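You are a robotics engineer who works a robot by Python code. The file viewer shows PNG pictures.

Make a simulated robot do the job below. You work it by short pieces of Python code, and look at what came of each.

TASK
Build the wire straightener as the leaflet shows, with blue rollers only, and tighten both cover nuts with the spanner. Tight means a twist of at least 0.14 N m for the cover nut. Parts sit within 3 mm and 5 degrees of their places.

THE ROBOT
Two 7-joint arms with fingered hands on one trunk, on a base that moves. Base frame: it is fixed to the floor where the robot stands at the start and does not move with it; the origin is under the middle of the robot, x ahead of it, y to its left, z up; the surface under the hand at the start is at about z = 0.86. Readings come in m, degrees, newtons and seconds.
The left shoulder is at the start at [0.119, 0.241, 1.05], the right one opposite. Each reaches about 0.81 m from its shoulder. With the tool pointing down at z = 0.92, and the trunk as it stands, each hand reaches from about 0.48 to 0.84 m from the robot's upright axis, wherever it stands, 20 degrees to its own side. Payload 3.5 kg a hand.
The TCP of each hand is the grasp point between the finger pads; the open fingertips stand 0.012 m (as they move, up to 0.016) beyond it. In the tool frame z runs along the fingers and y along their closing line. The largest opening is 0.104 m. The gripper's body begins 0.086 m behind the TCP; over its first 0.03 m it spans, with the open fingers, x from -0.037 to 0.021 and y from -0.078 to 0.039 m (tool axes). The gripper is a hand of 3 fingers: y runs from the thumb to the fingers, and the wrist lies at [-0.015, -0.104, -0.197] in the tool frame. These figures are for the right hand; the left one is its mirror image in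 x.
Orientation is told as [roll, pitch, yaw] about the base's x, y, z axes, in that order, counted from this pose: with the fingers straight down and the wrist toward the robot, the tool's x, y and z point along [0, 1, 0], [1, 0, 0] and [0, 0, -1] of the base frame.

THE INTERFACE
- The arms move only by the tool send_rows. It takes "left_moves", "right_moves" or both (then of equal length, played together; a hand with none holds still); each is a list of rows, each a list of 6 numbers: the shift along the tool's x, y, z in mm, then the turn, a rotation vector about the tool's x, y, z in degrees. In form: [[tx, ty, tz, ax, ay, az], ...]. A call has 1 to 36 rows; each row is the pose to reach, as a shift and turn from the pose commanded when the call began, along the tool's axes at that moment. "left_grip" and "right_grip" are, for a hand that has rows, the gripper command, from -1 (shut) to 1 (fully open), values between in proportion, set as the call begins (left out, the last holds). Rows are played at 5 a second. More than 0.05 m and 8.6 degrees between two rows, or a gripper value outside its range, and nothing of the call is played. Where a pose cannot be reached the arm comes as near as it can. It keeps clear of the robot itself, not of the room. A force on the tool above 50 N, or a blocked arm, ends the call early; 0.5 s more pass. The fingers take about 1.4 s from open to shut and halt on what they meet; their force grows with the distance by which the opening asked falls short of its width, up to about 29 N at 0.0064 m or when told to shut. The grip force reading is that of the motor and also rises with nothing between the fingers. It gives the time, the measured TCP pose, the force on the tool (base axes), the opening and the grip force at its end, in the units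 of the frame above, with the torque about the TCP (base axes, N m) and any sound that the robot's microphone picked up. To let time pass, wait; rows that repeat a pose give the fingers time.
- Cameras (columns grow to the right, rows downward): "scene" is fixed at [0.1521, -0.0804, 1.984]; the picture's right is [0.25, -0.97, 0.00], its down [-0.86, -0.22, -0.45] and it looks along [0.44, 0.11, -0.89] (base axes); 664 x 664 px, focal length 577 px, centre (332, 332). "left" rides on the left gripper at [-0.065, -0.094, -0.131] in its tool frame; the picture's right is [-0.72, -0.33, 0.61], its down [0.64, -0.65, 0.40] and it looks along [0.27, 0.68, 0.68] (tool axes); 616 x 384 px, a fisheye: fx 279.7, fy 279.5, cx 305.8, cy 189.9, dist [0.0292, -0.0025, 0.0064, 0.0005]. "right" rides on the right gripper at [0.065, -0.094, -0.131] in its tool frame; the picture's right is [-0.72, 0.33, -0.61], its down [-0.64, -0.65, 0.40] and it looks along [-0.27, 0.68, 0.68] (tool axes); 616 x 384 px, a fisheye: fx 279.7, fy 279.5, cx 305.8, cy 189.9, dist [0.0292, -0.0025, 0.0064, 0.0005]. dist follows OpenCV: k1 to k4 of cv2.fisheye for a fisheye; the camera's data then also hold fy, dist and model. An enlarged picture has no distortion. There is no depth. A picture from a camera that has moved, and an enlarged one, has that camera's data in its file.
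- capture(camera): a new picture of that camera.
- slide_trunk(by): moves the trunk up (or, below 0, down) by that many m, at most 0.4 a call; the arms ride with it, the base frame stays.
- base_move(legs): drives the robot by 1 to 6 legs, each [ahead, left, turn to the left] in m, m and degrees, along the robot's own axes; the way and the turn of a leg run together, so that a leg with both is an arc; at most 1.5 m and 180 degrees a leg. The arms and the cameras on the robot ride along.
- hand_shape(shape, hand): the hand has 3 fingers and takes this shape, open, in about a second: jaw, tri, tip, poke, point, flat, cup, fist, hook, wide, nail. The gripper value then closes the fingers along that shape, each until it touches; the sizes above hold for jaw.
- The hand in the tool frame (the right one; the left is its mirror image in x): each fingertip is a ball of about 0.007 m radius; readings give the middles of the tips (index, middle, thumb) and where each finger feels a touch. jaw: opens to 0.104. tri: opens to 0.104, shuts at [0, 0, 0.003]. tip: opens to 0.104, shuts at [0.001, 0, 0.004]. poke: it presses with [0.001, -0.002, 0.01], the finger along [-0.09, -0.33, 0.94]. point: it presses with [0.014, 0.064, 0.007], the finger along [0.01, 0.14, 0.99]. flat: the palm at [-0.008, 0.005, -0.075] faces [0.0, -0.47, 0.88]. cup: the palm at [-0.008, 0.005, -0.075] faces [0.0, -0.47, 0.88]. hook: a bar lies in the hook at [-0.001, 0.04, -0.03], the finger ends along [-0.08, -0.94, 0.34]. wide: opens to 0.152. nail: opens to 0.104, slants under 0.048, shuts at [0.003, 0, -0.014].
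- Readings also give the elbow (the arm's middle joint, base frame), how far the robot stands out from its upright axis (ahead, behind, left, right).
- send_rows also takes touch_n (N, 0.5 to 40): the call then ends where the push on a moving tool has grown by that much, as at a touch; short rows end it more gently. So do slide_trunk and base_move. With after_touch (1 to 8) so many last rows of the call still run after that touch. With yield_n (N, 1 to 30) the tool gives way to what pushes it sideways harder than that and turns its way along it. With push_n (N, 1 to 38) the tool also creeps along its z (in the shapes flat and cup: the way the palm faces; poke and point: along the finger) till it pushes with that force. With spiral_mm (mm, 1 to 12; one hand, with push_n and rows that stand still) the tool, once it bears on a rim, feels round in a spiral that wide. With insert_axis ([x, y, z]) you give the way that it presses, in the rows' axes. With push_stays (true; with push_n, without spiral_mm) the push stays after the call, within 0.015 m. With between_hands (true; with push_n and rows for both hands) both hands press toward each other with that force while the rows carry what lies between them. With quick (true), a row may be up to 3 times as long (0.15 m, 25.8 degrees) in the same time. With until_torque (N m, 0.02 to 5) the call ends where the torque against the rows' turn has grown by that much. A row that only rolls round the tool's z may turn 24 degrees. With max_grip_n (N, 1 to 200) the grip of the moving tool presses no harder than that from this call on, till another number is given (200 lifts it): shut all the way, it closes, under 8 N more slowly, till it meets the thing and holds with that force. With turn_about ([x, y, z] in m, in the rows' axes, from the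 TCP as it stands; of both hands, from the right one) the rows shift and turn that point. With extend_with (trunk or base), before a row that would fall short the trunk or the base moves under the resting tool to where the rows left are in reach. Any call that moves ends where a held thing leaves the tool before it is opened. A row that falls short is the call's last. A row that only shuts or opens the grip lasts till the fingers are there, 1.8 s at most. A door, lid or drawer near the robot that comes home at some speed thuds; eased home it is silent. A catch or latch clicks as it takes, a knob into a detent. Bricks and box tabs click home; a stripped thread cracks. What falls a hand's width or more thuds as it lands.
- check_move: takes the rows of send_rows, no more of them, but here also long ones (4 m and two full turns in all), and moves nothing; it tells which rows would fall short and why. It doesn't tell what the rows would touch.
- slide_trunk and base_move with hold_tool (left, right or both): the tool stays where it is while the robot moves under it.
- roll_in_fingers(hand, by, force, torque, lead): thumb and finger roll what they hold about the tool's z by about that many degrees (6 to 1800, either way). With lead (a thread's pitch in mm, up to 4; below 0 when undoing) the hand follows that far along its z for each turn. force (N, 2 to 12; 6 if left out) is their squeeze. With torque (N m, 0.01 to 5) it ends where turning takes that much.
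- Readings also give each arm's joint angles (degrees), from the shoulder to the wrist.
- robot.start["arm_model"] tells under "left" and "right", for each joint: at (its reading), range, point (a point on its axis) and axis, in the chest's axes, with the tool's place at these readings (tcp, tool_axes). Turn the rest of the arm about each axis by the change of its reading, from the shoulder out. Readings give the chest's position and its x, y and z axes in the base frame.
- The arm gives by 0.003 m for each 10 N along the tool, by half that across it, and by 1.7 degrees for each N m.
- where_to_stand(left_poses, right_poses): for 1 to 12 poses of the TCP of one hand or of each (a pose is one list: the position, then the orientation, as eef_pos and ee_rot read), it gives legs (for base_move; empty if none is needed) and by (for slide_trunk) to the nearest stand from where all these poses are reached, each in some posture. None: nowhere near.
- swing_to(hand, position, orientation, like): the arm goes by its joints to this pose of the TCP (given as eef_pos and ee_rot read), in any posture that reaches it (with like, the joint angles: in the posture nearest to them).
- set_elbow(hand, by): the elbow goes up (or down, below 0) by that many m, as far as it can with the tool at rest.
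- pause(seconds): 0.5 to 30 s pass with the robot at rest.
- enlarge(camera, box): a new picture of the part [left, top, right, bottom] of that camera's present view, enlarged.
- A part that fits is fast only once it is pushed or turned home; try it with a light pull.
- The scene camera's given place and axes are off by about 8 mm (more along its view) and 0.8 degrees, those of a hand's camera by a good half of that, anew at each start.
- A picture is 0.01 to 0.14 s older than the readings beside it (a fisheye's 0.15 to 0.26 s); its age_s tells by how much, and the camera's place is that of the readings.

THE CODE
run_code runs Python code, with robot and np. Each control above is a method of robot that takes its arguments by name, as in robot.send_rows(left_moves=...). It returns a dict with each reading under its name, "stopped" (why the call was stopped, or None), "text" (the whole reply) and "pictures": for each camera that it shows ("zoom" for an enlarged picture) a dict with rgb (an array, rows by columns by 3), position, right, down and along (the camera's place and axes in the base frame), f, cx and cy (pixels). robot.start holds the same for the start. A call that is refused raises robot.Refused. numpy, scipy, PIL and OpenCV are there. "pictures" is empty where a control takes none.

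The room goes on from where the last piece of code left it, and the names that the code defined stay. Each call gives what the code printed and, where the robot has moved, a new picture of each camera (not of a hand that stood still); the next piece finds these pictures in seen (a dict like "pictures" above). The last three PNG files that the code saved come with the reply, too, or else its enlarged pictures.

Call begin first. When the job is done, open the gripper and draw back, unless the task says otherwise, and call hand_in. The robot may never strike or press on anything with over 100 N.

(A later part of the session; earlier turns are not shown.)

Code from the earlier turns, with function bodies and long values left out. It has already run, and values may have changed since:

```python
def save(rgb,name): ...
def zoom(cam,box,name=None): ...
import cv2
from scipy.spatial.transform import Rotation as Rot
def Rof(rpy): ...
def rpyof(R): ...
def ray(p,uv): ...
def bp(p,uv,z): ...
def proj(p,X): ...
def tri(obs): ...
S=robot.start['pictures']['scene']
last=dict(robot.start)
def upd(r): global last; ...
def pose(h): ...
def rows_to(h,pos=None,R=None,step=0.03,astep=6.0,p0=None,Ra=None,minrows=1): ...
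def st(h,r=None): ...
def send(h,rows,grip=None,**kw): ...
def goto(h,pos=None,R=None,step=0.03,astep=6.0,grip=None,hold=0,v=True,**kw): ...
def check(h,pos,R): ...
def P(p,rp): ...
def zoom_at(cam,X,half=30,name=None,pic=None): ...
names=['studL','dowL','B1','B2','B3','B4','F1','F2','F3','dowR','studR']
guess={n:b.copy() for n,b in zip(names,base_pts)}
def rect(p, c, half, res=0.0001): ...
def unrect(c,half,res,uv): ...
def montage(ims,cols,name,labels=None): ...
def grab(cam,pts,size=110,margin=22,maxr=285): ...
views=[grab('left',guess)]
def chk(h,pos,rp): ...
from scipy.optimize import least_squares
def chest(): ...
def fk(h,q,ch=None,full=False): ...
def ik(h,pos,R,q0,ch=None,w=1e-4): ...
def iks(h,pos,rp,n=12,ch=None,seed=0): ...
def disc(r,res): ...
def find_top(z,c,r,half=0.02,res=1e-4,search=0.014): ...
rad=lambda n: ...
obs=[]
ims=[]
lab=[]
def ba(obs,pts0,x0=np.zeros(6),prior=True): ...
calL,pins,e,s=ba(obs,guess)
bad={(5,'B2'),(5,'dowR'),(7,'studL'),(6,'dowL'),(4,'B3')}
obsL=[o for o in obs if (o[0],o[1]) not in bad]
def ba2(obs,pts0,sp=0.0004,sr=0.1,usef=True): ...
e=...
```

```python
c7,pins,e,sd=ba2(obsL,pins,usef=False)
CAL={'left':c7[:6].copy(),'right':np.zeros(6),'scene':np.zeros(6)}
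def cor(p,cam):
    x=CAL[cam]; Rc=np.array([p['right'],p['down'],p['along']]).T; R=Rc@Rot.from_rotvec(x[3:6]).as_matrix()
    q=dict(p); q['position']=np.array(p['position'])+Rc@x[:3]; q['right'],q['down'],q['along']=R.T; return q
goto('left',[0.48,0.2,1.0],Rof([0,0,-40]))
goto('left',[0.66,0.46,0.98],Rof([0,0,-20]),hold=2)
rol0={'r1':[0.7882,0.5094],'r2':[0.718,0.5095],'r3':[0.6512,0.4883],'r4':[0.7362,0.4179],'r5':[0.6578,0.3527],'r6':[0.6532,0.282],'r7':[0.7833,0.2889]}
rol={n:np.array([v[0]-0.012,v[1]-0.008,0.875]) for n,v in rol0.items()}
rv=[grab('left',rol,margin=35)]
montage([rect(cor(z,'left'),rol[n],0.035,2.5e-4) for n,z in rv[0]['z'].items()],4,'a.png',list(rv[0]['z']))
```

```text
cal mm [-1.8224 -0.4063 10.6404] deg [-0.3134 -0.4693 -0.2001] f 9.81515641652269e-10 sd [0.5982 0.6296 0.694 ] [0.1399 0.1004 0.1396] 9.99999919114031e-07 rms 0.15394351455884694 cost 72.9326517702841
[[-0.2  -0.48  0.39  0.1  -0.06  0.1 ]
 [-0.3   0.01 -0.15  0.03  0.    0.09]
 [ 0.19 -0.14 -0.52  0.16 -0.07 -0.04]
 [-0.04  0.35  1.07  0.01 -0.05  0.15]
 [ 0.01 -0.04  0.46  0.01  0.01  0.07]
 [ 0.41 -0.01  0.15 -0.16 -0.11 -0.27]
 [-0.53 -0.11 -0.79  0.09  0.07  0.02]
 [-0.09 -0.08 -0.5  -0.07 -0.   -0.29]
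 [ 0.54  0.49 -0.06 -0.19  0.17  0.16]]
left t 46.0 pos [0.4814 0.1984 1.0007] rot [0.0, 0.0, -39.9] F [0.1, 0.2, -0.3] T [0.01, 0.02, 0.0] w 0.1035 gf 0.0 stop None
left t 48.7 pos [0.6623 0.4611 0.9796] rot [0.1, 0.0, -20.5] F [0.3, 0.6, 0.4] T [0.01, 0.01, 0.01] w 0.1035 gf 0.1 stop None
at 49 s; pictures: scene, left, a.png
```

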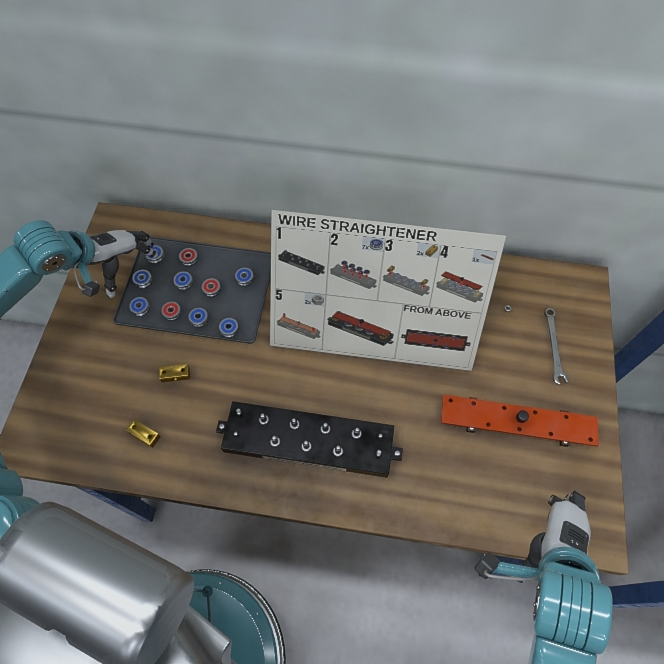

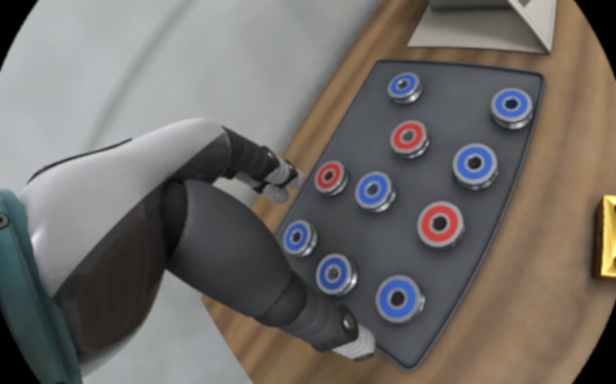

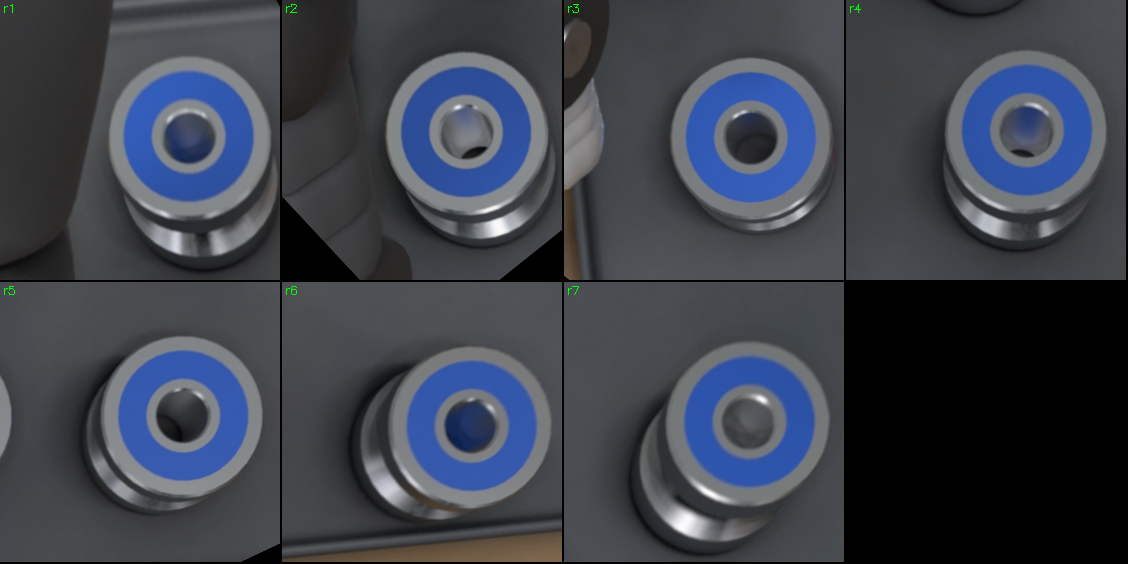

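```python
def circfit(P_,r0=None):
    A=np.c_[2*P_,np.ones(len(P_))]; s=np.linalg.lstsq(A,(P_**2).sum(1),rcond=None)[0]; return s[:2],np.sqrt(s[2]+s[0]**2+s[1]**2)
def find_ring(z,c,half=0.04,res=1.5e-4,ro=0.01615,ri=0.0092,search=0.02):
    im=rect(z,c,half,res); f=im.astype(np.float32); b=(f[...,2]-f[...,0])/(f[...,2]+20)
    m=(b>0.28).astype(np.float32)
    ko=disc(ro,res); ki=disc(ri,res); kk=disc(ro+0.003,res)
    pad=lambda k:np.pad(k,(kk.shape[0]-k.shape[0])//2)
    ring=pad(ko)-pad(ki); K=ring-(kk-pad(ko))-(pad(ki)-pad(disc(ri-0.002,res)))
    sc=cv2.filter2D(m,-1,K,borderType=cv2.BORDER_CONSTANT)/ring.sum()
    n=m.shape[0]; a=(np.arange(n)-(n-1)/2)*res; sc[np.hypot(a[:,None],a[None,:])>search]=-1
    v,u=np.unravel_index(sc.argmax(),sc.shape); cen=np.array([u,v],float)
    d=cv2.GaussianBlur(f[...,2]-f[...,0],(0,0),1.0)
    pts=[]
    for kind,r0,sg in((0,ro,-1),(1,ri,1)):
        for t in np.radians(np.arange(0,360,3)):
            rr=np.arange(r0-0.002,r0+0.002,res/2)/res; xs=cen[0]+rr*np.cos(t); ys=cen[1]+rr*np.sin(t)
            pr=cv2.remap(d,xs[None].astype(np.float32),ys[None].astype(np.float32),cv2.INTER_LINEAR)[0]
            if sg<0: pr=pr[::-1]; xs=xs[::-1]; ys=ys[::-1]
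            lo,hi=pr[:4].mean(),pr[-4:].mean()
            if hi-lo<35: continue
            th=(lo+hi)/2; k=np.argmax(pr>th)
            if k==0: continue
            w=(th-pr[k-1])/(pr[k]-pr[k-1]); pts.append((xs[k-1]+w*(xs[k]-xs[k-1]),ys[k-1]+w*(ys[k]-ys[k-1]),kind))
    pts=np.array(pts)
    if len(pts)<20: return None,0,0,im
    fn=lambda x:np.hypot(pts[:,0]-x[0],pts[:,1]-x[1])-np.where(pts[:,2]==0,ro,ri)/res*x[2]
    s=least_squares(fn,[cen[0],cen[1],1.],loss='cauchy',f_scale=0.7)
    for r in(ro,ri): cv2.circle(im,(int(s.x[0]*16),int(s.x[1]*16)),int(r/res*s.x[2]*16),(255,255,0),1,cv2.LINE_AA,4)
    return unrect(c,half,res,s.x[:2]),s.x[2],int((np.abs(s.fun)<1.5).sum()),im
for n in rol: rol[n]=rol[n]+np.array([0,-0.012,0])
for p,rp in [([0.74,0.40,0.98],[0,0,5]),([0.68,0.34,0.97],[0,0,-70])]:
    if chk('left',p,rp):
        goto('left',p,Rof(rp),hold=2); rv.append(grab('left',rol,margin=35))
for n in rol:
    ob=[];inf=[]
    for v in rv:
        if n in v['z']:
            z=cor(v['z'][n],'left'); X,sc,k,im=find_ring(z,rol[n])
            if k>120: ob.append((z,proj(z,X))); inf.append((X.round(4),round(sc,3),k))
    print(n,tri(ob) if len(ob)>1 else None,inf)
```

```text
[0.74, 0.4, 0.98] [0, 0, 5] every row is in reach
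left t 50.2 pos [0.7391 0.3974 0.9782] rot [-0.1, 0.0, 5.4] F [-0.7, -0.6, 0.1] T [0.02, -0.01, 0.0] w 0.1035 gf 0.1 stop None
[0.68, 0.34, 0.97] [0, 0, -70] every row is in reach
left t 53.5 pos [0.6799 0.3423 0.9719] rot [-0.1, 0.1, -70.1] F [0.3, -0.6, 0.6] T [0.0, 0.03, 0.0] w 0.1035 gf 0.1 stop None
r1 None [(array([0.7771, 0.4892, 0.875 ]), np.float64(1.007), 240)]
r2 (array([0.7062, 0.4898, 0.8782]), [np.float64(0.0002852931573445978), np.float64(0.000285293157344569)]) [(array([0.708 , 0.4905, 0.875 ]), np.float64(1.005), 240), (array([0.707 , 0.4924, 0.875 ]), np.float64(1.012), 126)]
r3 None [(array([0.6398, 0.4686, 0.875 ]), np.float64(1.005), 240)]
r4 (array([0.7253, 0.4004, 0.8776]), [np.float64(0.0006150526927518494), np.float64(0.0006150526927519553)]) [(array([0.7266, 0.3996, 0.875 ]), np.float64(1.007), 240), (array([0.7266, 0.4017, 0.875 ]), np.float64(1.01), 240)]
r5 (array([0.6475, 0.3344, 0.8759]), [np.float64(0.00044993014694558875), np.float64(0.0004462715875048008), np.float64(0.00022738110403261967)]) [(array([0.6474, 0.3339, 0.875 ]), np.float64(1.005), 240), (array([0.6477, 0.3348, 0.875 ]), np.float64(1.006), 240), (array([0.6479, 0.3339, 0.875 ]), np.float64(1.007), 240)]
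r6 (array([0.6413, 0.2594, 0.872 ]), [np.float64(5.554299513782703e-05), np.float64(5.5542995137767334e-05)]) [(array([0.6402, 0.2616, 0.875 ]), np.float64(1.005), 240), (array([0.6407, 0.2613, 0.875 ]), np.float64(1.007), 240)]
r7 (array([0.7708, 0.2709, 0.8764]), [np.float64(0.0008154573146443715), np.float64(0.001460341700122564), np.float64(0.0006449044479698489)]) [(array([0.7713, 0.2695, 0.875 ]), np.float64(1.008), 240), (array([0.7727, 0.2715, 0.875 ]), np.float64(1.015), 240), (array([0.7713, 0.2698, 0.875 ]), np.float64(1.006), 240)]
at 54 s; pictures: scene, left, 157_zoom.png, 158_zoom.png, 159_zoom.png
```

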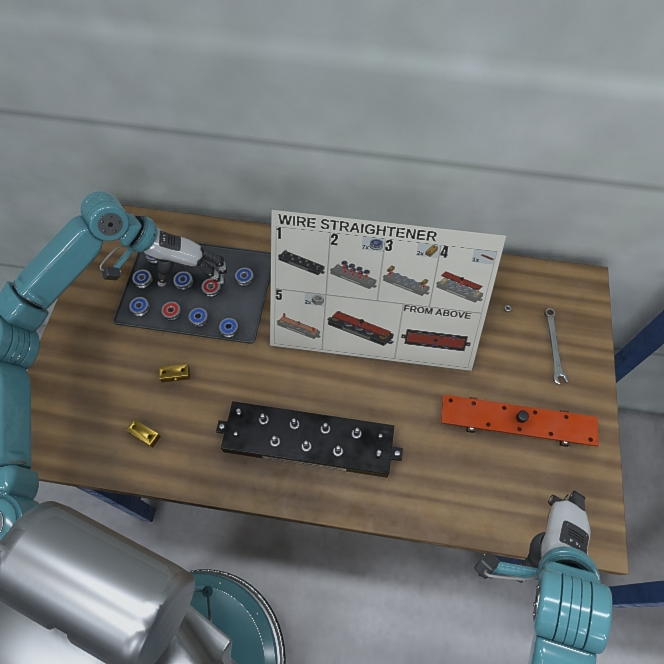

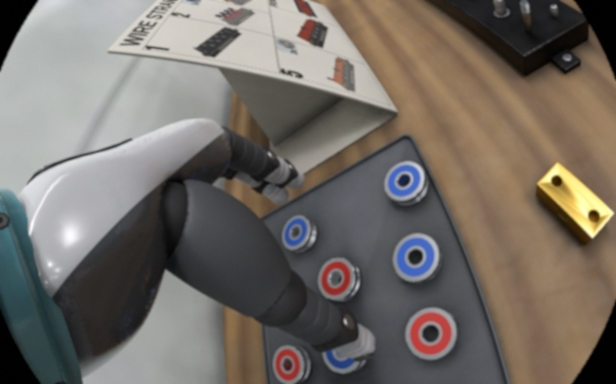

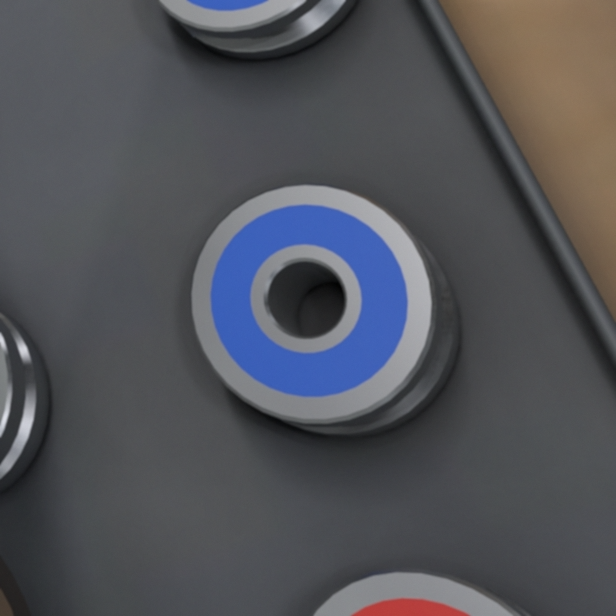

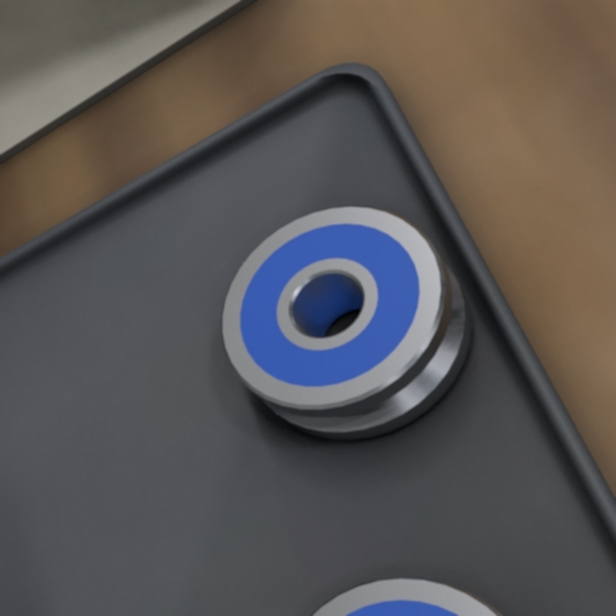

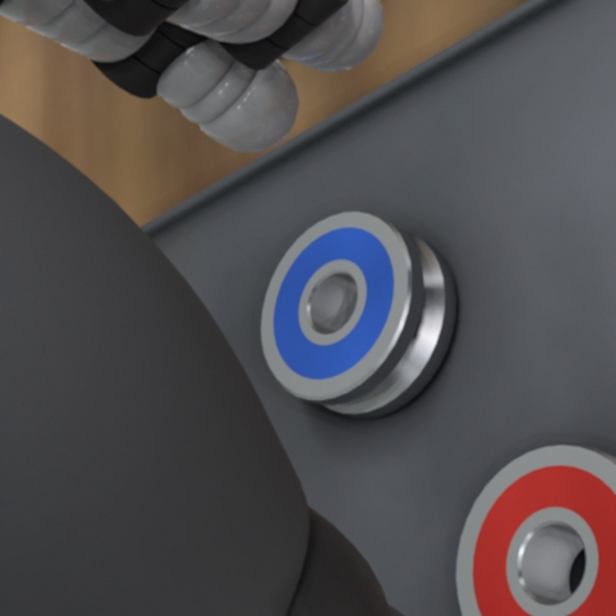

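```python
rol={'r1':[0.7765,0.4893],'r2':[0.7070,0.4903],'r3':[0.6395,0.4687],'r4':[0.7257,0.4003],'r5':[0.6475,0.3344],'r6':[0.6402,0.2620],'r7':[0.7708,0.2707]}
rol={n:np.array(v+[0.8765]) for n,v in rol.items()}
Z=[0,0,0,0,0,0]
def grip(h,g,n=3,**kw):
    r=send(h,[Z]*n,g,**kw); print(' grip',round(g,3),'w',r[h+'_width'],'gf',r[h+'_gripper_force'],r[h+'_fingertips'],{k:v for k,v in r.items() if 'touch' in k or 'sound' in k},r['stopped']); return r
def gval(w): return 2*w/0.104-1
for shp in('jaw','tri'):
    upd(robot.hand_shape(shape=shp,hand='left')); print(shp)
    for w in(0.06,0.05,0.04,0.03): grip('left',gval(w),5)
grip('left',gval(0.055),5)
```

```text
jaw
 grip 0.154 w 0.0598 gf 0.1 [[-0.006, 0.0371, 0.0041], [0.0112, 0.0366, 0.0037], [0.0001, -0.0369, 0.0022]] {} None
 grip -0.038 w 0.05 gf 0.1 [[-0.0059, 0.0315, 0.0048], [0.0108, 0.0318, 0.0035], [-0.0003, -0.0335, 0.0022]] {} None
 grip -0.231 w 0.0385 gf 0.0 [[-0.006, 0.0273, 0.004], [0.0113, 0.0271, 0.0045], [-0.0002, -0.0278, 0.0033]] {} None
 grip -0.423 w 0.0293 gf 0.0 [[-0.0061, 0.0219, 0.0039], [0.0107, 0.0216, 0.0037], [0.0003, -0.0232, 0.0028]] {} None
tri
 grip 0.154 w 0.0608 gf 0.1 [[-0.0085, 0.037, 0.004], [0.0089, 0.0379, 0.0043], [0.0001, -0.0385, 0.0029]] {} None
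 grip -0.038 w 0.0492 gf 0.0 [[-0.0076, 0.0324, 0.0033], [0.0088, 0.0322, 0.0044], [0.0005, -0.033, 0.0028]] {} None
 grip -0.231 w 0.0407 gf 0.0 [[-0.0073, 0.027, 0.0039], [0.009, 0.0278, 0.0039], [-0.0001, -0.0261, 0.0028]] {} None
 grip -0.423 w 0.0305 gf 0.1 [[-0.0086, 0.0222, 0.0041], [0.0093, 0.022, 0.0042], [0.0003, -0.0218, 0.0033]] {} None
 grip 0.058 w 0.0537 gf 0.1 [[-0.008, 0.0329, 0.0042], [0.0086, 0.0348, 0.0041], [0.0, -0.0339, 0.0029]] {} None
at 70 s; pictures: scene, left
```

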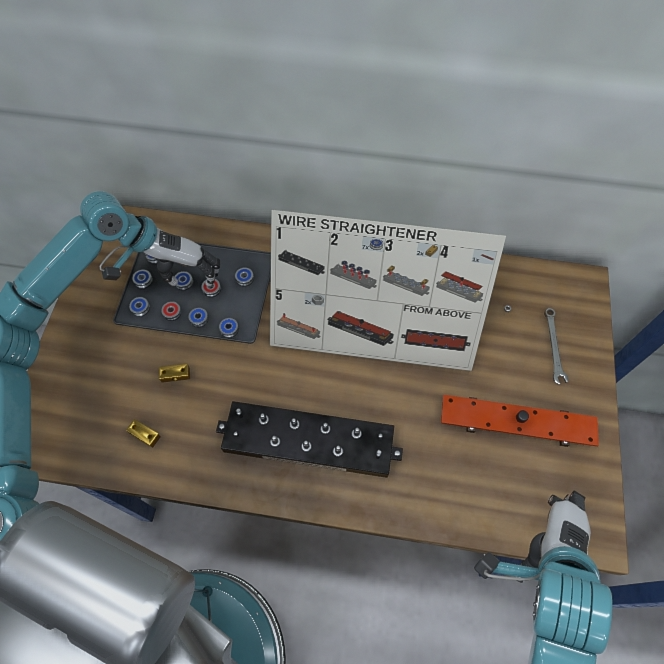

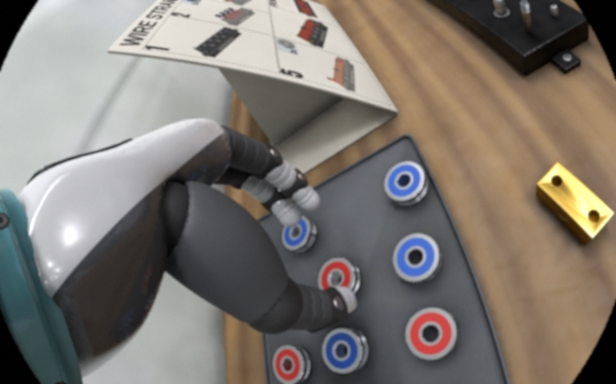

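```python
def fine(h,pos,R,n=2,tol=0.0004,v=True):
    for k in range(n):
        p,Rc=pose(h)
        if np.linalg.norm(p-pos)<tol and np.degrees(Rot.from_matrix(Rc.T@R).magnitude())<0.3: break
        goto(h,pos,R,hold=1,v=False)
    if v: st(h)
def look_ring(h,X,name=None,half=55):
    z=cor(zoom_at(h,X,half),h); Y,sc,k,im=find_ring(z,X,search=0.012)
    if name: save(z['rgb'],name)
    return Y,sc,k,im,z
Rp=Rof([0,0,-40]); tgt=rol['r5']
goto('left',[tgt[0],tgt[1],0.93],Rp); goto('left',[tgt[0],tgt[1],0.90],Rp); fine('left',np.array([tgt[0],tgt[1],0.90]),Rp)
Y,sc,k,im,z=look_ring('left',tgt,'a.png'); print(Y,sc,k); save(im,'b.png')
```

```text
left t 72.0 pos [0.6478 0.3338 0.9303] rot [0.0, -0.2, -40.0] F [-0.6, 1.1, 1.7] T [0.04, 0.03, -0.02] w 0.0537 gf 0.1 stop None
left t 72.9 pos [0.6473 0.3361 0.9   ] rot [-0.1, 0.0, -40.1] F [0.3, -0.6, 0.6] T [-0.01, 0.0, -0.01] w 0.0537 gf 0.2 stop None
left t 73.9 pos [0.6473 0.3326 0.9004] rot [-0.1, 0.0, -40.1] F [-0.1, 0.5, 0.1] T [0.0, -0.01, 0.01] w 0.0537 gf 0.0 stop None
[0.6496 0.3358 0.8765] 1.0184307808875024 240
at 74 s; pictures: scene, left, a.png, b.png
```

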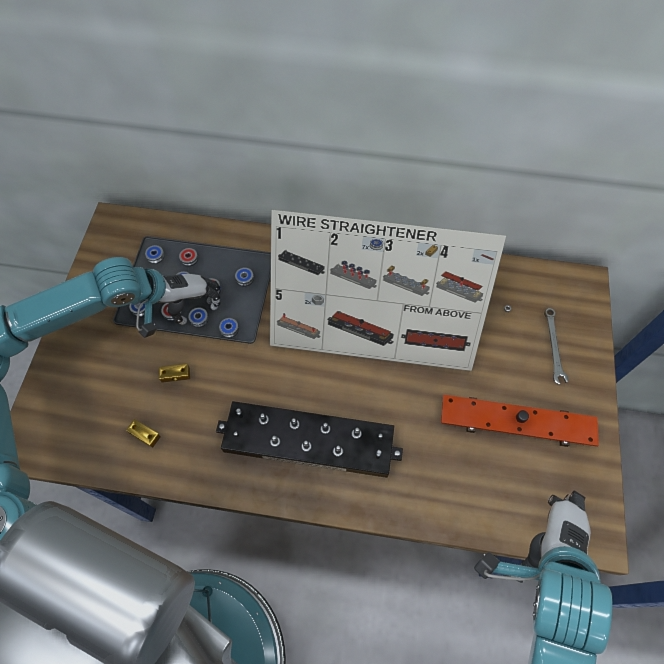

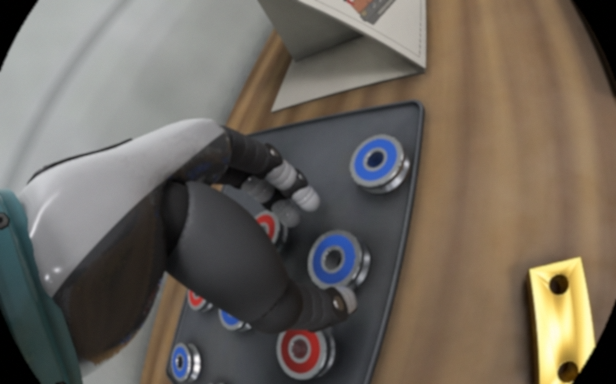

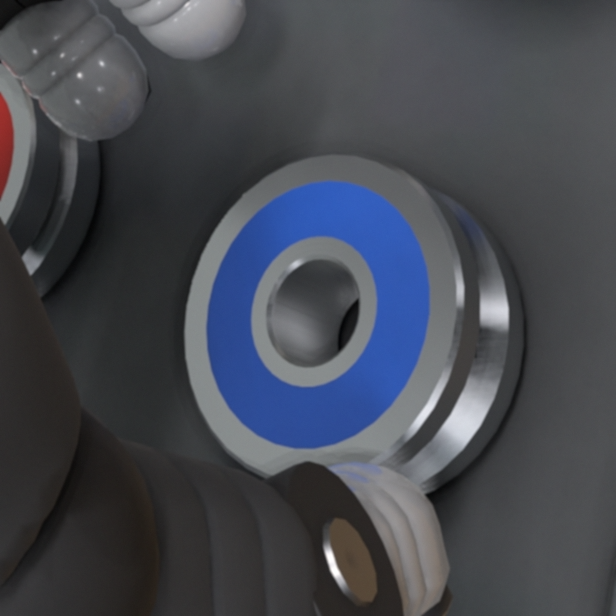

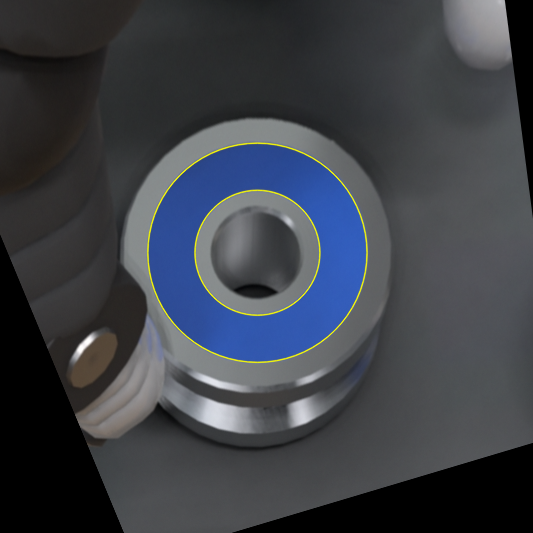

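```python
for i in range(7):
    r=send('left',[Z]*2)
    Y,sc,k,im,z=look_ring('left',tgt)
    Rc=np.array([z['right'],z['down'],z['along']]).T
    print(r['left_eef_pos'],r['left_ee_rot'],'ring',Y,round(sc,4),'px',proj(cor(robot.capture(camera='left')['pictures']['left'],'left'),Y).round(2),'cam',z['position'])
save(im,'a.png')
```

```text
[0.6473, 0.3326, 0.9004] [-0.1, 0.0, -40.1] ring [0.6493 0.3367 0.8765] 1.0186 px [332.69 260.73] cam [0.5413 0.3413 1.0251]
[0.6472, 0.3327, 0.9004] [-0.1, 0.0, -40.1] ring [0.6493 0.3369 0.8765] 1.0184 px [332.66 260.74] cam [0.5413 0.3414 1.0251]
[0.6473, 0.3327, 0.9004] [-0.1, 0.0, -40.1] ring [0.6493 0.3368 0.8765] 1.0185 px [332.68 260.66] cam [0.5413 0.3414 1.0251]
[0.6473, 0.3327, 0.9004] [-0.1, 0.0, -40.1] ring [0.6493 0.3368 0.8765] 1.0184 px [332.69 260.69] cam [0.5413 0.3414 1.0251]
[0.6473, 0.3327, 0.9004] [-0.1, 0.0, -40.1] ring [0.6493 0.3368 0.8765] 1.0185 px [332.66 260.71] cam [0.5413 0.3414 1.0251]
[0.6473, 0.3327, 0.9004] [-0.1, 0.0, -40.1] ring [0.6493 0.3368 0.8765] 1.0184 px [332.67 260.72] cam [0.5413 0.3414 1.0251]
[0.6473, 0.3327, 0.9004] [-0.1, 0.0, -40.1] ring [0.6493 0.3368 0.8765] 1.0184 px [332.67 260.71] cam [0.5413 0.3414 1.0251]
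at 77 s; pictures: scene, a.png
```

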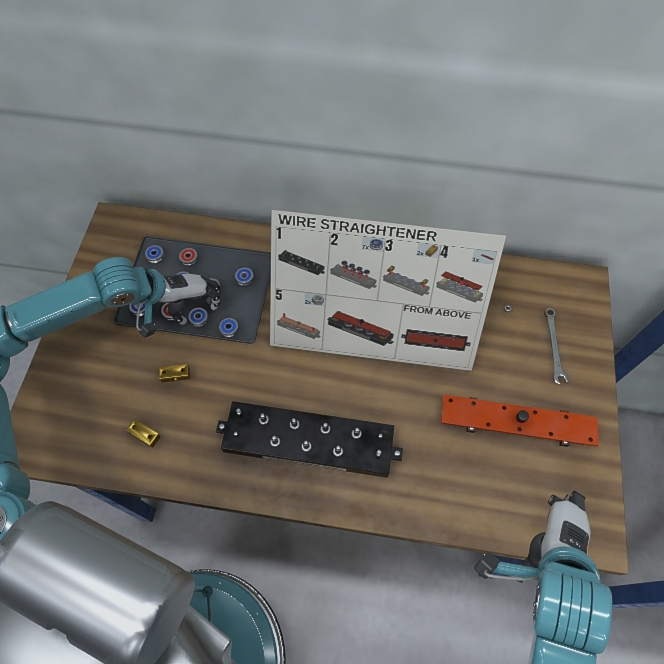

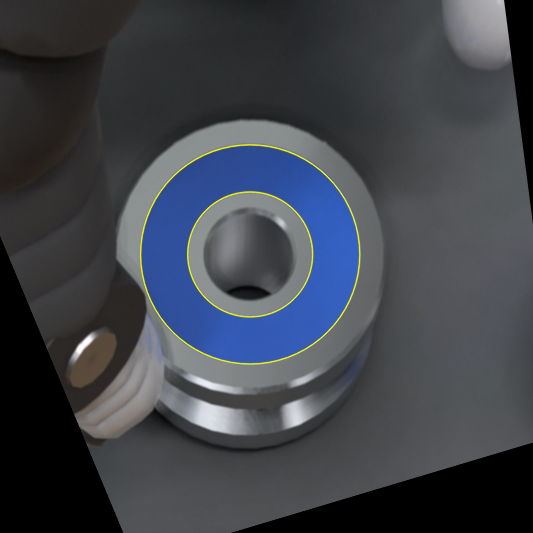

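```python
def wait(s=0.6): return upd(robot.pause(seconds=s))
cum=np.zeros(3); p00,R00=pose('left'); rec=[]
for d in [(2,0,0),(-2,0,0),(0,2,0),(0,-2,0),(0,0,-10),(0,0,10),(-1,0,0),(1,0,0),(0,0,-30),(0,0,30)]:
    r=send('left',[list(d)+[0,0,0]]*2); a=np.array(r['left_eef_pos']); wait(); cum+=R00@np.array(d)/1000
    Y,sc,k,im,z=look_ring('left',tgt); p,R=pose('left')
    print(d,'read-cmd',((a-p00-cum)*1000).round(1),((p-p00-cum)*1000).round(1),last['left_ee_rot'],'ring',Y,round(sc,4))
    rec.append((p,R,z))
save(im,'a.png')
```

```text
(2, 0, 0) read-cmd [0.2 1.2 0.2] [0.2 1.  0.2] [-0.1, 0.0, -40.1] ring [0.6497 0.3376 0.8765] 1.0198
(-2, 0, 0) read-cmd [ 1.5  0.2 -1.4] [ 1.4  0.1 -1.6] [-0.1, 0.0, -40.1] ring [0.65   0.3367 0.8765] 1.0105
(0, 2, 0) read-cmd [ 2.2  2.5 -1.1] [ 2.2  2.5 -1.2] [-0.1, 0.0, -40.1] ring [0.6492 0.335  0.8765] 1.0007
(0, -2, 0) read-cmd [ 0.4  0.4 -0.9] [ 0.4  0.5 -1. ] [-0.1, 0.0, -40.1] ring [0.6482 0.3358 0.8765] 1.0164
(0, 0, -10) read-cmd [ 0.2  1.  -0.3] [ 0.2  1.2 -0.6] [0.2, 0.1, -39.7] ring [0.6496 0.3356 0.8765] 1.0114
(0, 0, 10) read-cmd [-0.4  0.7 -0.8] [-0.1  0.7 -1.1] [0.2, 0.1, -39.7] ring [0.6481 0.3355 0.8765] 1.0102
(-1, 0, 0) read-cmd [ 0.8  1.6 -2.6] [ 0.9  1.8 -2.6] [0.2, 0.1, -39.7] ring [0.649  0.3375 0.8765] 1.0093
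(1, 0, 0) read-cmd [-0.1  1.1 -1. ] [-0.2  0.9 -1.1] [0.2, 0.1, -39.7] ring [0.6496 0.336  0.8765] 1.0215
(0, 0, -30) read-cmd [-0.1  0.6 -2.3] [-0.2  0.3 -2.5] [0.2, 0.1, -39.7] ring [0.6478 0.3366 0.8765] 1.0053
(0, 0, 30) read-cmd [ 0.7 -0.2  0.5] [ 0.9 -0.1  0.6] [0.2, 0.1, -39.7] ring [0.6498 0.3361 0.8765] 1.0145
at 89 s; pictures: scene, a.png
```

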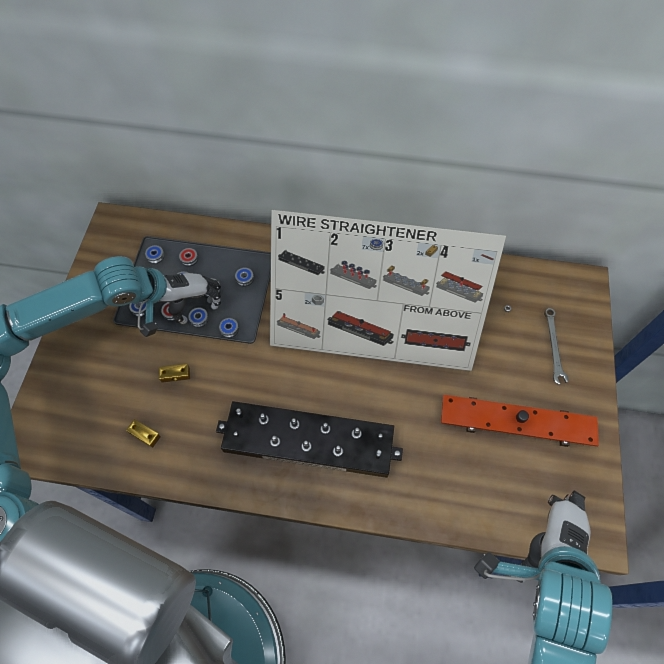

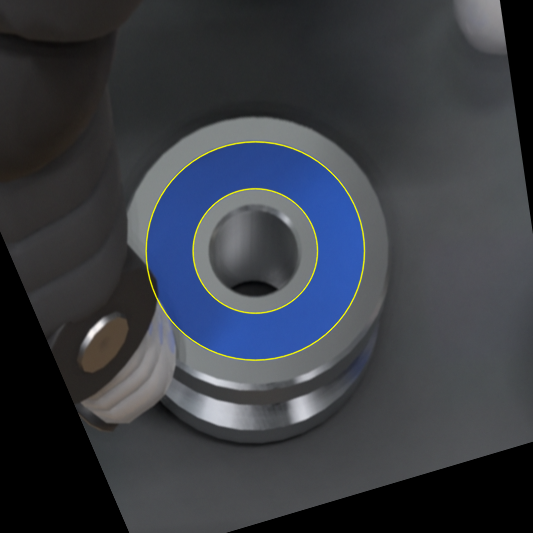

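```python
EST={}
def rd(h): return np.array(last[h+'_eef_pos'],float),Rof(last[h+'_ee_rot'])
def reset(h):
    p,R=rd(h); EST[h]=[p,R,1]
def pose(h): return EST[h][0].copy(),EST[h][1].copy()
for h in('left','right'): reset(h)
EST['left']=[p00+cum+np.array([0.55,0.85,-1.0])/1000,Rof([0.05,0.05,-39.9]),6]
def send(h,rows,grip=None,fuse=True,**kw):
    a={h+'_moves':[list(map(float,x)) for x in rows]}
    if grip is not None: a[h+'_grip']=float(grip)
    old=last[h+'_eef_pos']
    r=upd(robot.send_rows(**a,**kw))
    p,R,n=EST[h]; row=np.array(rows[-1],float); dR=Rot.from_rotvec(row[3:],degrees=True).as_matrix()
    if 'turn_about' in kw:
        t=np.array(kw['turn_about']); p2=p+R@(row[:3]/1000+t-dR@t)
    else: p2=p+R@row[:3]/1000
    R2=R@dR; pm,Rm=rd(h)
    special=any(k in kw for k in('push_n','yield_n','extend_with'))
    if r['stopped'] or special or (np.linalg.norm(pm-p2)>0.005 and np.linalg.norm(r[h+'_ft_force'])<4):
        if not r['stopped'] and not special: print('  ! off by',((pm-p2)*1000).round(1))
        reset(h); return r
    if np.linalg.norm(p2-p)>0.06 or np.linalg.norm(row[3:])>15: n=min(n,3)
    if fuse and np.linalg.norm(np.array(old)-pm)>0.0004 and np.linalg.norm(row)>0.5 and np.linalg.norm(r[h+'_ft_force'])<2.5:
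        n=min(n+1,8); p2=p2+(pm-p2)/n; R2=R2@Rot.from_rotvec(Rot.from_matrix(R2.T@Rm).as_rotvec()/n).as_matrix()
    EST[h]=[p2,R2,n]; return r
def st(h,r=None):
    r=r or last
    print(h,'t',r['time'],'est',EST[h][0],'read',r[h+'_eef_pos'],r[h+'_ee_rot'],'F',r[h+'_ft_force'],'T',r[h+'_wrist_torque'],'w',r[h+'_width'],'gf',r[h+'_gripper_force'],'stop',r.get('stopped'))
def extra(r):
    known=('time','eef_pos','ee_rot','ft_force','wrist_torque','width','gripper_force','_shape','fingertips','joint angles','elbow','joints allow','trunk travel','robot x','stands out','chest ')
    for l in r['text'].split('\n'):
        if not any(k in l.split(':')[0] for k in known): print('   >',l)
def cam_est(p,h):
    # camera data re-based on the averaged tool pose, with the mount correction
    q=cor(p,h); pm,Rm=rd(h); pe,Re=pose(h); T=Re@Rm.T
    q['position']=pe+T@(q['position']-pm)
    for k in('right','down','along'): q[k]=T@q[k]
    return q
c=np.array([0.6480,0.3360])
goto('left',[c[0],c[1],0.885],Rp,step=0.01)
r=goto('left',[c[0],c[1],0.866],Rp,step=0.002,touch_n=2.5); extra(r); print(r['left_fingertips'])
```

```text
left t 90.2 est [0.6482 0.3359 0.8849] read [0.6497, 0.3354, 0.8843] [0.2, 0.1, -39.7] F [-0.4, -0.1, -0.4] T [0.01, 0.0, 0.03] w 0.0537 gf 0.0 stop None
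left t 92.2 est [0.6488 0.3348 0.8769] read [0.6488, 0.3348, 0.8769] [0.2, 0.0, -39.8] F [0.8, 1.2, 2.2] T [-0.02, -0.07, 0.0] w 0.0536 gf 0.0 stop stopped in row 8 (left hand): the force on the tool changed by as much as was asked; the commanded pose now lies on the row's line, as far along as the tool got
   > left_touch: [-, [0.0121, 0.0344, 0.0113], -]
   > stopped in row 8 (left hand): the force on the tool changed by as much as was asked; the commanded pose now lies on the row's line, as far along as the tool got
[[-0.008, 0.0329, 0.0042], [0.0083, 0.0341, 0.0047], [0.0, -0.0339, 0.0029]]
at 92 s; pictures: scene, left
```

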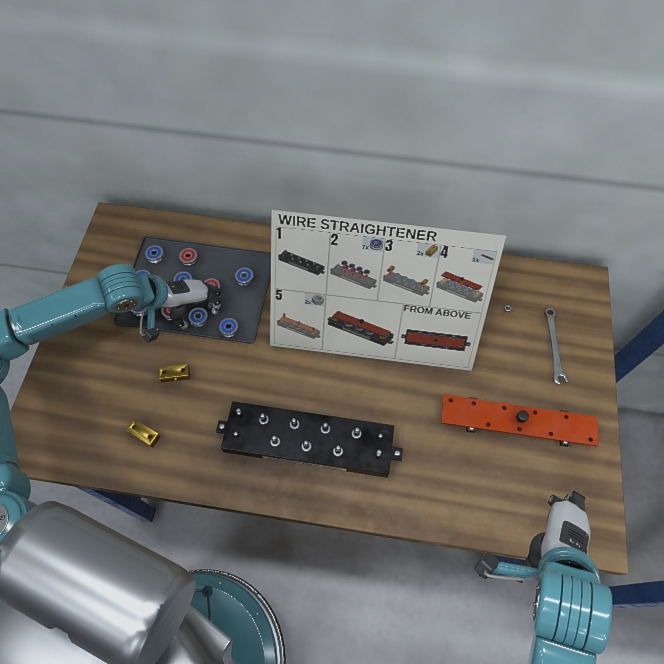

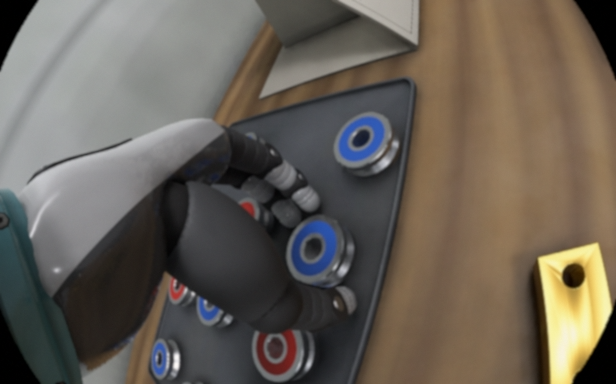

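```python
EST['left']=[np.array([0.6482,0.3358,0.8765]),Rof([0.1,0.05,-39.85]),4]
send('left',[[0,0,-0.7,0,0,0]]*2); wait()
Y,sc,k,im,z=look_ring('left',np.array([0.648,0.336,0.880])); print(Y,sc,k)
r=grip('left',-1,6,max_grip_n=10); extra(r); st('left')
wait(); Y,sc,k,im,z=look_ring('left',np.array([0.648,0.336,0.880]),'a.png'); print(Y,sc,k)
r=goto('left',pose('left')[0]+[0,0,0.04],step=0.008); extra(r); wait()
z=zoom('left',[255,180,385,310],'b.png')
```

```text
[0.6458 0.3374 0.88  ] 0.9851745993962387 240
 grip -1 w 0.033 gf 9.6 [[-0.0083, 0.0233, 0.0049], [0.0078, 0.0218, 0.0037], [-0.0002, -0.0244, 0.003]] {'left_touch': [[-0.0081, 0.0178, 0.0033], [0.0065, 0.0167, 0.0027], [-0.0005, -0.0201, 0.0023]]} None
   > left_mean force: [0.04, 0.0, -0.01]
   > left_touch: [[-0.0081, 0.0178, 0.0033], [0.0065, 0.0167, 0.0027], [-0.0005, -0.0201, 0.0023]]
   > right_mean force: [0.07, -0.05, -0.07]
left t 95.9 est [0.648  0.3359 0.877 ] read [0.6471, 0.3365, 0.8764] [0.2, 0.1, -39.8] F [-0.3, -0.2, 0.3] T [0.02, 0.0, -0.01] w 0.033 gf 9.6 stop None
[0.6457 0.337  0.88  ] 0.9854927890523333 240
left t 98.2 est [0.648  0.3362 0.9168] read [0.6485, 0.3373, 0.9159] [0.2, 0.1, -39.8] F [0.0, 0.0, -1.1] T [-0.03, 0.03, 0.02] w 0.0326 gf 10.1 stop None
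   > left_touch: [[-0.0077, 0.0188, 0.0047], [0.0068, 0.017, 0.0027], [-0.0014, -0.0199, 0.003]]
at 99 s; pictures: scene, left, a.png, b.png
```

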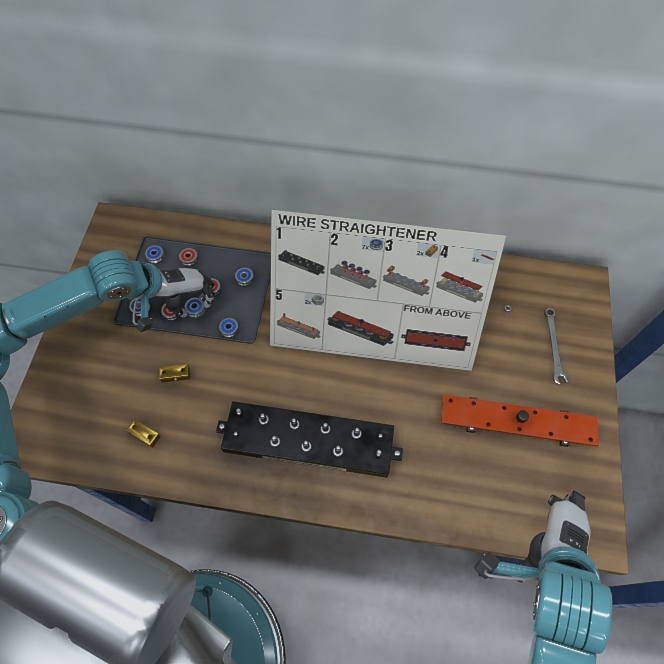

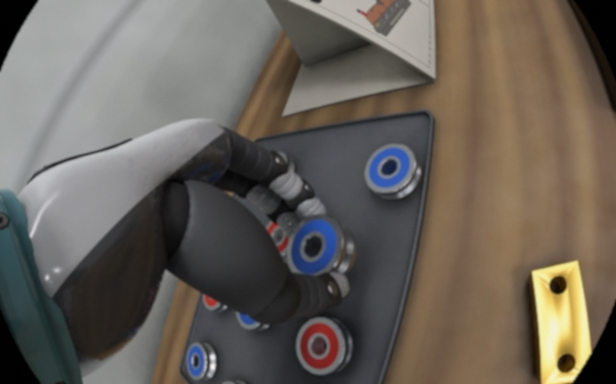

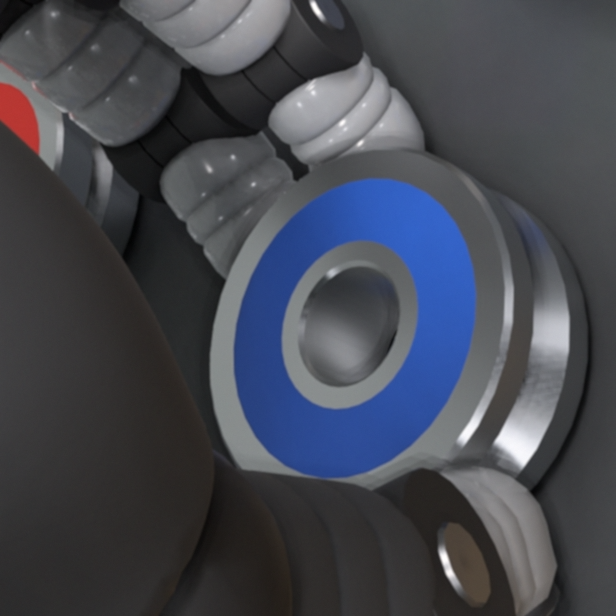

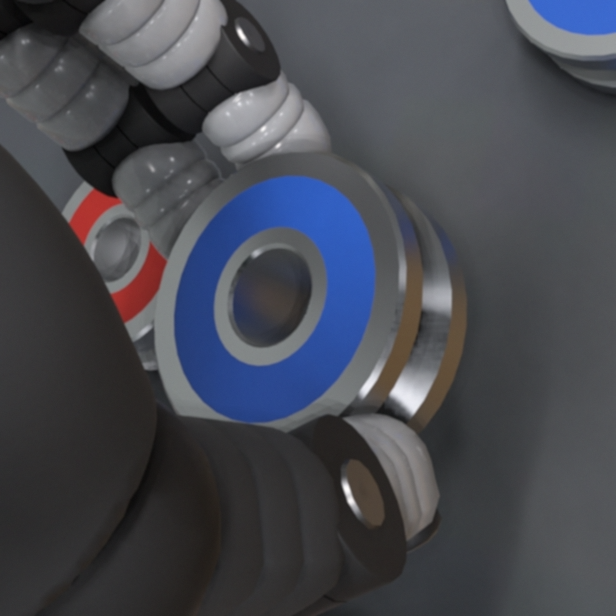

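```python
RO,RI=0.01615*0.985,0.0092*0.985
def ring_edges(z,c,half=0.04,res=1.5e-4,search=0.012):
    Y,sc,k,im=find_ring(z,c,half,res,RO,RI,search)
    return Y,sc,k,im
def ring3(z,c,search=0.012):
    # centre in 3D from the apparent size (ring taken as level)
    Y,sc,k,im=ring_edges(z,c,search=search); o=np.array(z['position']); X=o+(Y-o)/sc
    Y,sc,k,im=ring_edges(z,X); return o+(Y-o)/sc,k,im
def see_pins(h,ns,size=110):
    g=grab(h,{n:pins[n] for n in ns},size=size,margin=16); out={};ims=[];lab=[]
    for n,z in g['z'].items():
        z=cam_est(z,h); X,sc,crop=find_top(z,pins[n],rad(n),half=0.012,search=0.004)
        ims.append(crop); lab.append(f'{n} {sc:.0f}')
        if sc>35: out[n]=(X,z['position'])
    return out,ims,lab
def fit_shift(out):
    # shift t so that pins+t lie on the rays
    A=np.zeros((3,3));b=np.zeros(3)
    for n,(X,o) in out.items():
        d=(X-o)/np.linalg.norm(X-o);M=np.eye(3)-np.outer(d,d);A+=M;b+=M@(X-pins[n])
    A[2,2]+=0.02
    t=np.linalg.solve(A,b)
    return t,{n:round(1000*float(np.linalg.norm(np.cross(pins[n]+t-o,(X-o)/np.linalg.norm(X-o)))),2) for n,(X,o) in out.items()}
# tidy the pin map onto the evident rigid pattern
pat={'B1':(19.5,90),'B2':(19.5,30),'B3':(19.5,-30),'B4':(19.5,-90),'F1':(-19.5,60),'F2':(-19.5,0),'F3':(-19.5,-60),'studL':(19,135),'dowL':(-19,135),'dowR':(19,-135),'studR':(-19,-135)}
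def f_(x):
    c,s=np.cos(x[2]),np.sin(x[2]); return np.concatenate([x[:2]+np.array([[c,-s],[s,c]])@np.array(pat[n])/1000*x[3]-pins[n][:2] for n in pat])
s=least_squares(f_,[0.45,0.04,0.1,1]); print(s.x,np.degrees(s.x[2]),(s.fun*1000).round(1))
PC=s.x[:2].copy(); PA=s.x[2]; PR=np.array([[np.cos(PA),-np.sin(PA)],[np.sin(PA),np.cos(PA)]])
pins_raw=dict(pins)
pins={n:np.r_[PC+PR@np.array(pat[n])/1000,0.929 if 'stud' in n else 0.906 if 'dow' in n else 0.919] for n in pat}
Rq=Rof([0,0,-70])
goto('left',[0.62,0.32,0.97],Rof([0,0,-50]))
t=pins['F3']; goto('left',[t[0],t[1],0.97],Rq); goto('left',[t[0],t[1],0.94],Rq,step=0.01); wait()
p,R=pose('left'); z=cam_est(zoom('left',[260,185,370,295]),'left'); X,k,im=ring3(z,p+[0,0,0.0035]); print('ring',X,k,'tool',R.T@(X-p))
out,ims,lab=see_pins('left',names); print(fit_shift(out)); montage(ims,6,'a.png',lab); save(im,'b.png')
```

```text
[0.4483 0.0386 0.0966 0.9956] 5.535669140110895 [-0.2 -0.  -0.   0.  -0.2  0.1 -0.1 -0.   0.1  0.   0.2 -0.1  0.1  0.   0.1  0.  -0.   0.  -0.1 -0.1  0.1 -0. ]
left t 99.9 est [0.6202 0.3205 0.9695] read [0.6208, 0.3218, 0.968] [0.1, 0.1, -50.2] F [0.3, 0.5, -1.0] T [0.01, 0.0, -0.01] w 0.0322 gf 10.0 stop None
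left t 102.2 est [0.5084 0.112  0.9709] read [0.5084, 0.112, 0.9709] [0.2, -0.1, -62.2] F [0.0, 0.4, -0.4] T [-0.05, -0.01, 0.01] w 0.0154 gf 0.1 stop stopped in row 10 (left hand): the held thing left the tool; the commanded pose is now the measured one
left t 106.1 est [ 0.4345 -0.0227  0.9403] read [0.4342, -0.0223, 0.9405] [0.0, -0.1, -70.0] F [-0.8, 0.5, 0.1] T [0.0, 0.03, 0.0] w 0.0 gf 9.7 stop None
Traceback (most recent call last):
  File "code33", line 36, in <module>
    p,R=pose('left'); z=cam_est(zoom('left',[260,185,370,295]),'left'); X,k,im=ring3(z,p+[0,0,0.0035]); print('ring',X,k,'tool',R.T@(X-p))
                                                                               ~~~~~^^^^^^^^^^^^^^^^^^
  File "code33", line 8, in ring3
    Y,sc,k,im=ring_edges(z,c,search=search); o=np.array(z['position']); X=o+(Y-o)/sc
                                                                             ~^~
TypeError: unsupported operand type(s) for -: 'NoneType' and 'float'
at 107 s; pictures: scene, left, 269_zoom.png
```

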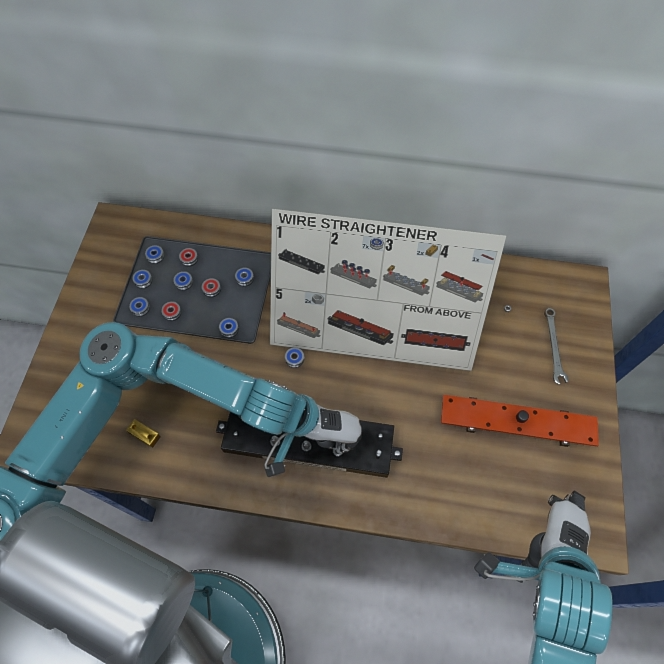

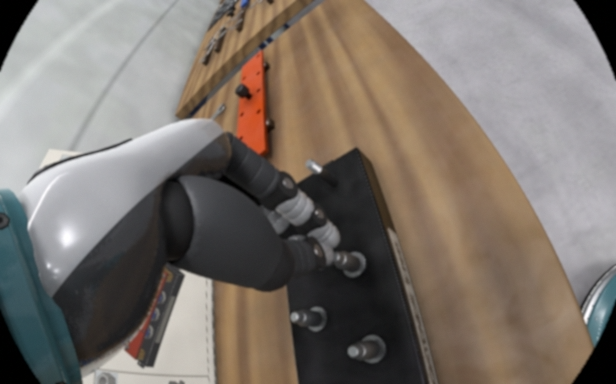

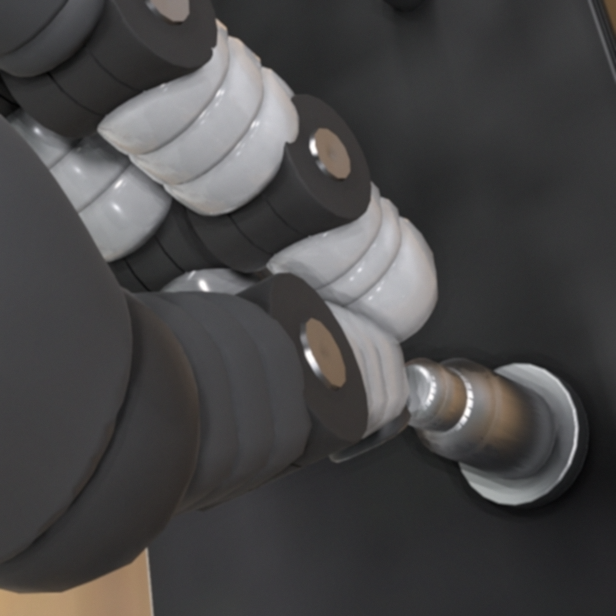

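```python
class Stop(Exception): pass
def goto(h,pos=None,R=None,step=0.03,astep=6.0,grip=None,hold=0,v=True,smooth=True,**kw):
    p,Rc=pose(h); pos=p if pos is None else np.array(pos,float); R=Rc if R is None else R
    d=Rc.T@(pos-p); rv=Rot.from_matrix(Rc.T@R).as_rotvec(degrees=True)
    n=max(1,np.linalg.norm(d)/step,np.linalg.norm(rv)/astep)
    if smooth and 'touch_n' not in kw and n>2:
        n=int(np.ceil(n))+3; w=np.minimum(np.minimum(np.arange(1,n+1),np.arange(n,0,-1)),4.); s=np.cumsum(w)/w.sum()
    else: n=int(np.ceil(n)); s=np.arange(1,n+1)/n
    rows=[np.r_[d*1000*k,rv*k] for k in s]
    if len(rows)+hold>36:
        goto(h,p+(pos-p)/2,Rc@Rot.from_rotvec(rv/2,degrees=True).as_matrix(),step,astep,grip,0,False,smooth,**kw) if 'touch_n' not in kw else 1/0
        return goto(h,pos,R,step,astep,grip,hold,v,smooth,**kw)
    r=send(h,rows+[rows[-1]]*hold,grip,**kw)
    if r['stopped'] and 'on the row' in r['stopped']:
        # commanded pose is on the line: keep the lateral estimate
        u=(pos-p)/max(np.linalg.norm(pos-p),1e-9); pm=rd(h)[0]; k=(pm-p)@u
        if np.linalg.norm(rv)<1.5: EST[h]=[p+u*k,Rc,3]
    if v: st(h)
    if r['stopped'] and not('touch_n' in kw and 'as much as was asked' in r['stopped']): raise Stop(r['stopped'])
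    return r
goto('left',pose('left')[0]+[0,0,0.04],grip=gval(0.056))
goto('left',[0.58,0.17,0.96],Rof([0,0,-80])); wait()
a=np.array(S['rgb']).astype(int); b=robot.capture(camera='scene')['pictures']['scene']['rgb'].astype(int)
save(np.clip(np.abs(a-b)*3,0,255),'a.png')
zoom('scene',[255,300,365,410],'b.png')
```

```text
left t 110.0 est [ 0.4344 -0.0225  0.9798] read [0.4342, -0.0221, 0.9789] [0.1, -0.1, -70.0] F [0.1, -0.7, -0.4] T [0.01, -0.02, 0.06] w 0.0409 gf 0.1 stop None
left t 113.0 est [0.5803 0.1699 0.9599] read [0.5813, 0.1698, 0.9597] [-0.3, -0.3, -79.9] F [-0.8, 0.5, 0.1] T [-0.01, 0.02, -0.01] w 0.0559 gf 0.0 stop None
at 114 s; pictures: scene, left, a.png, b.png
```

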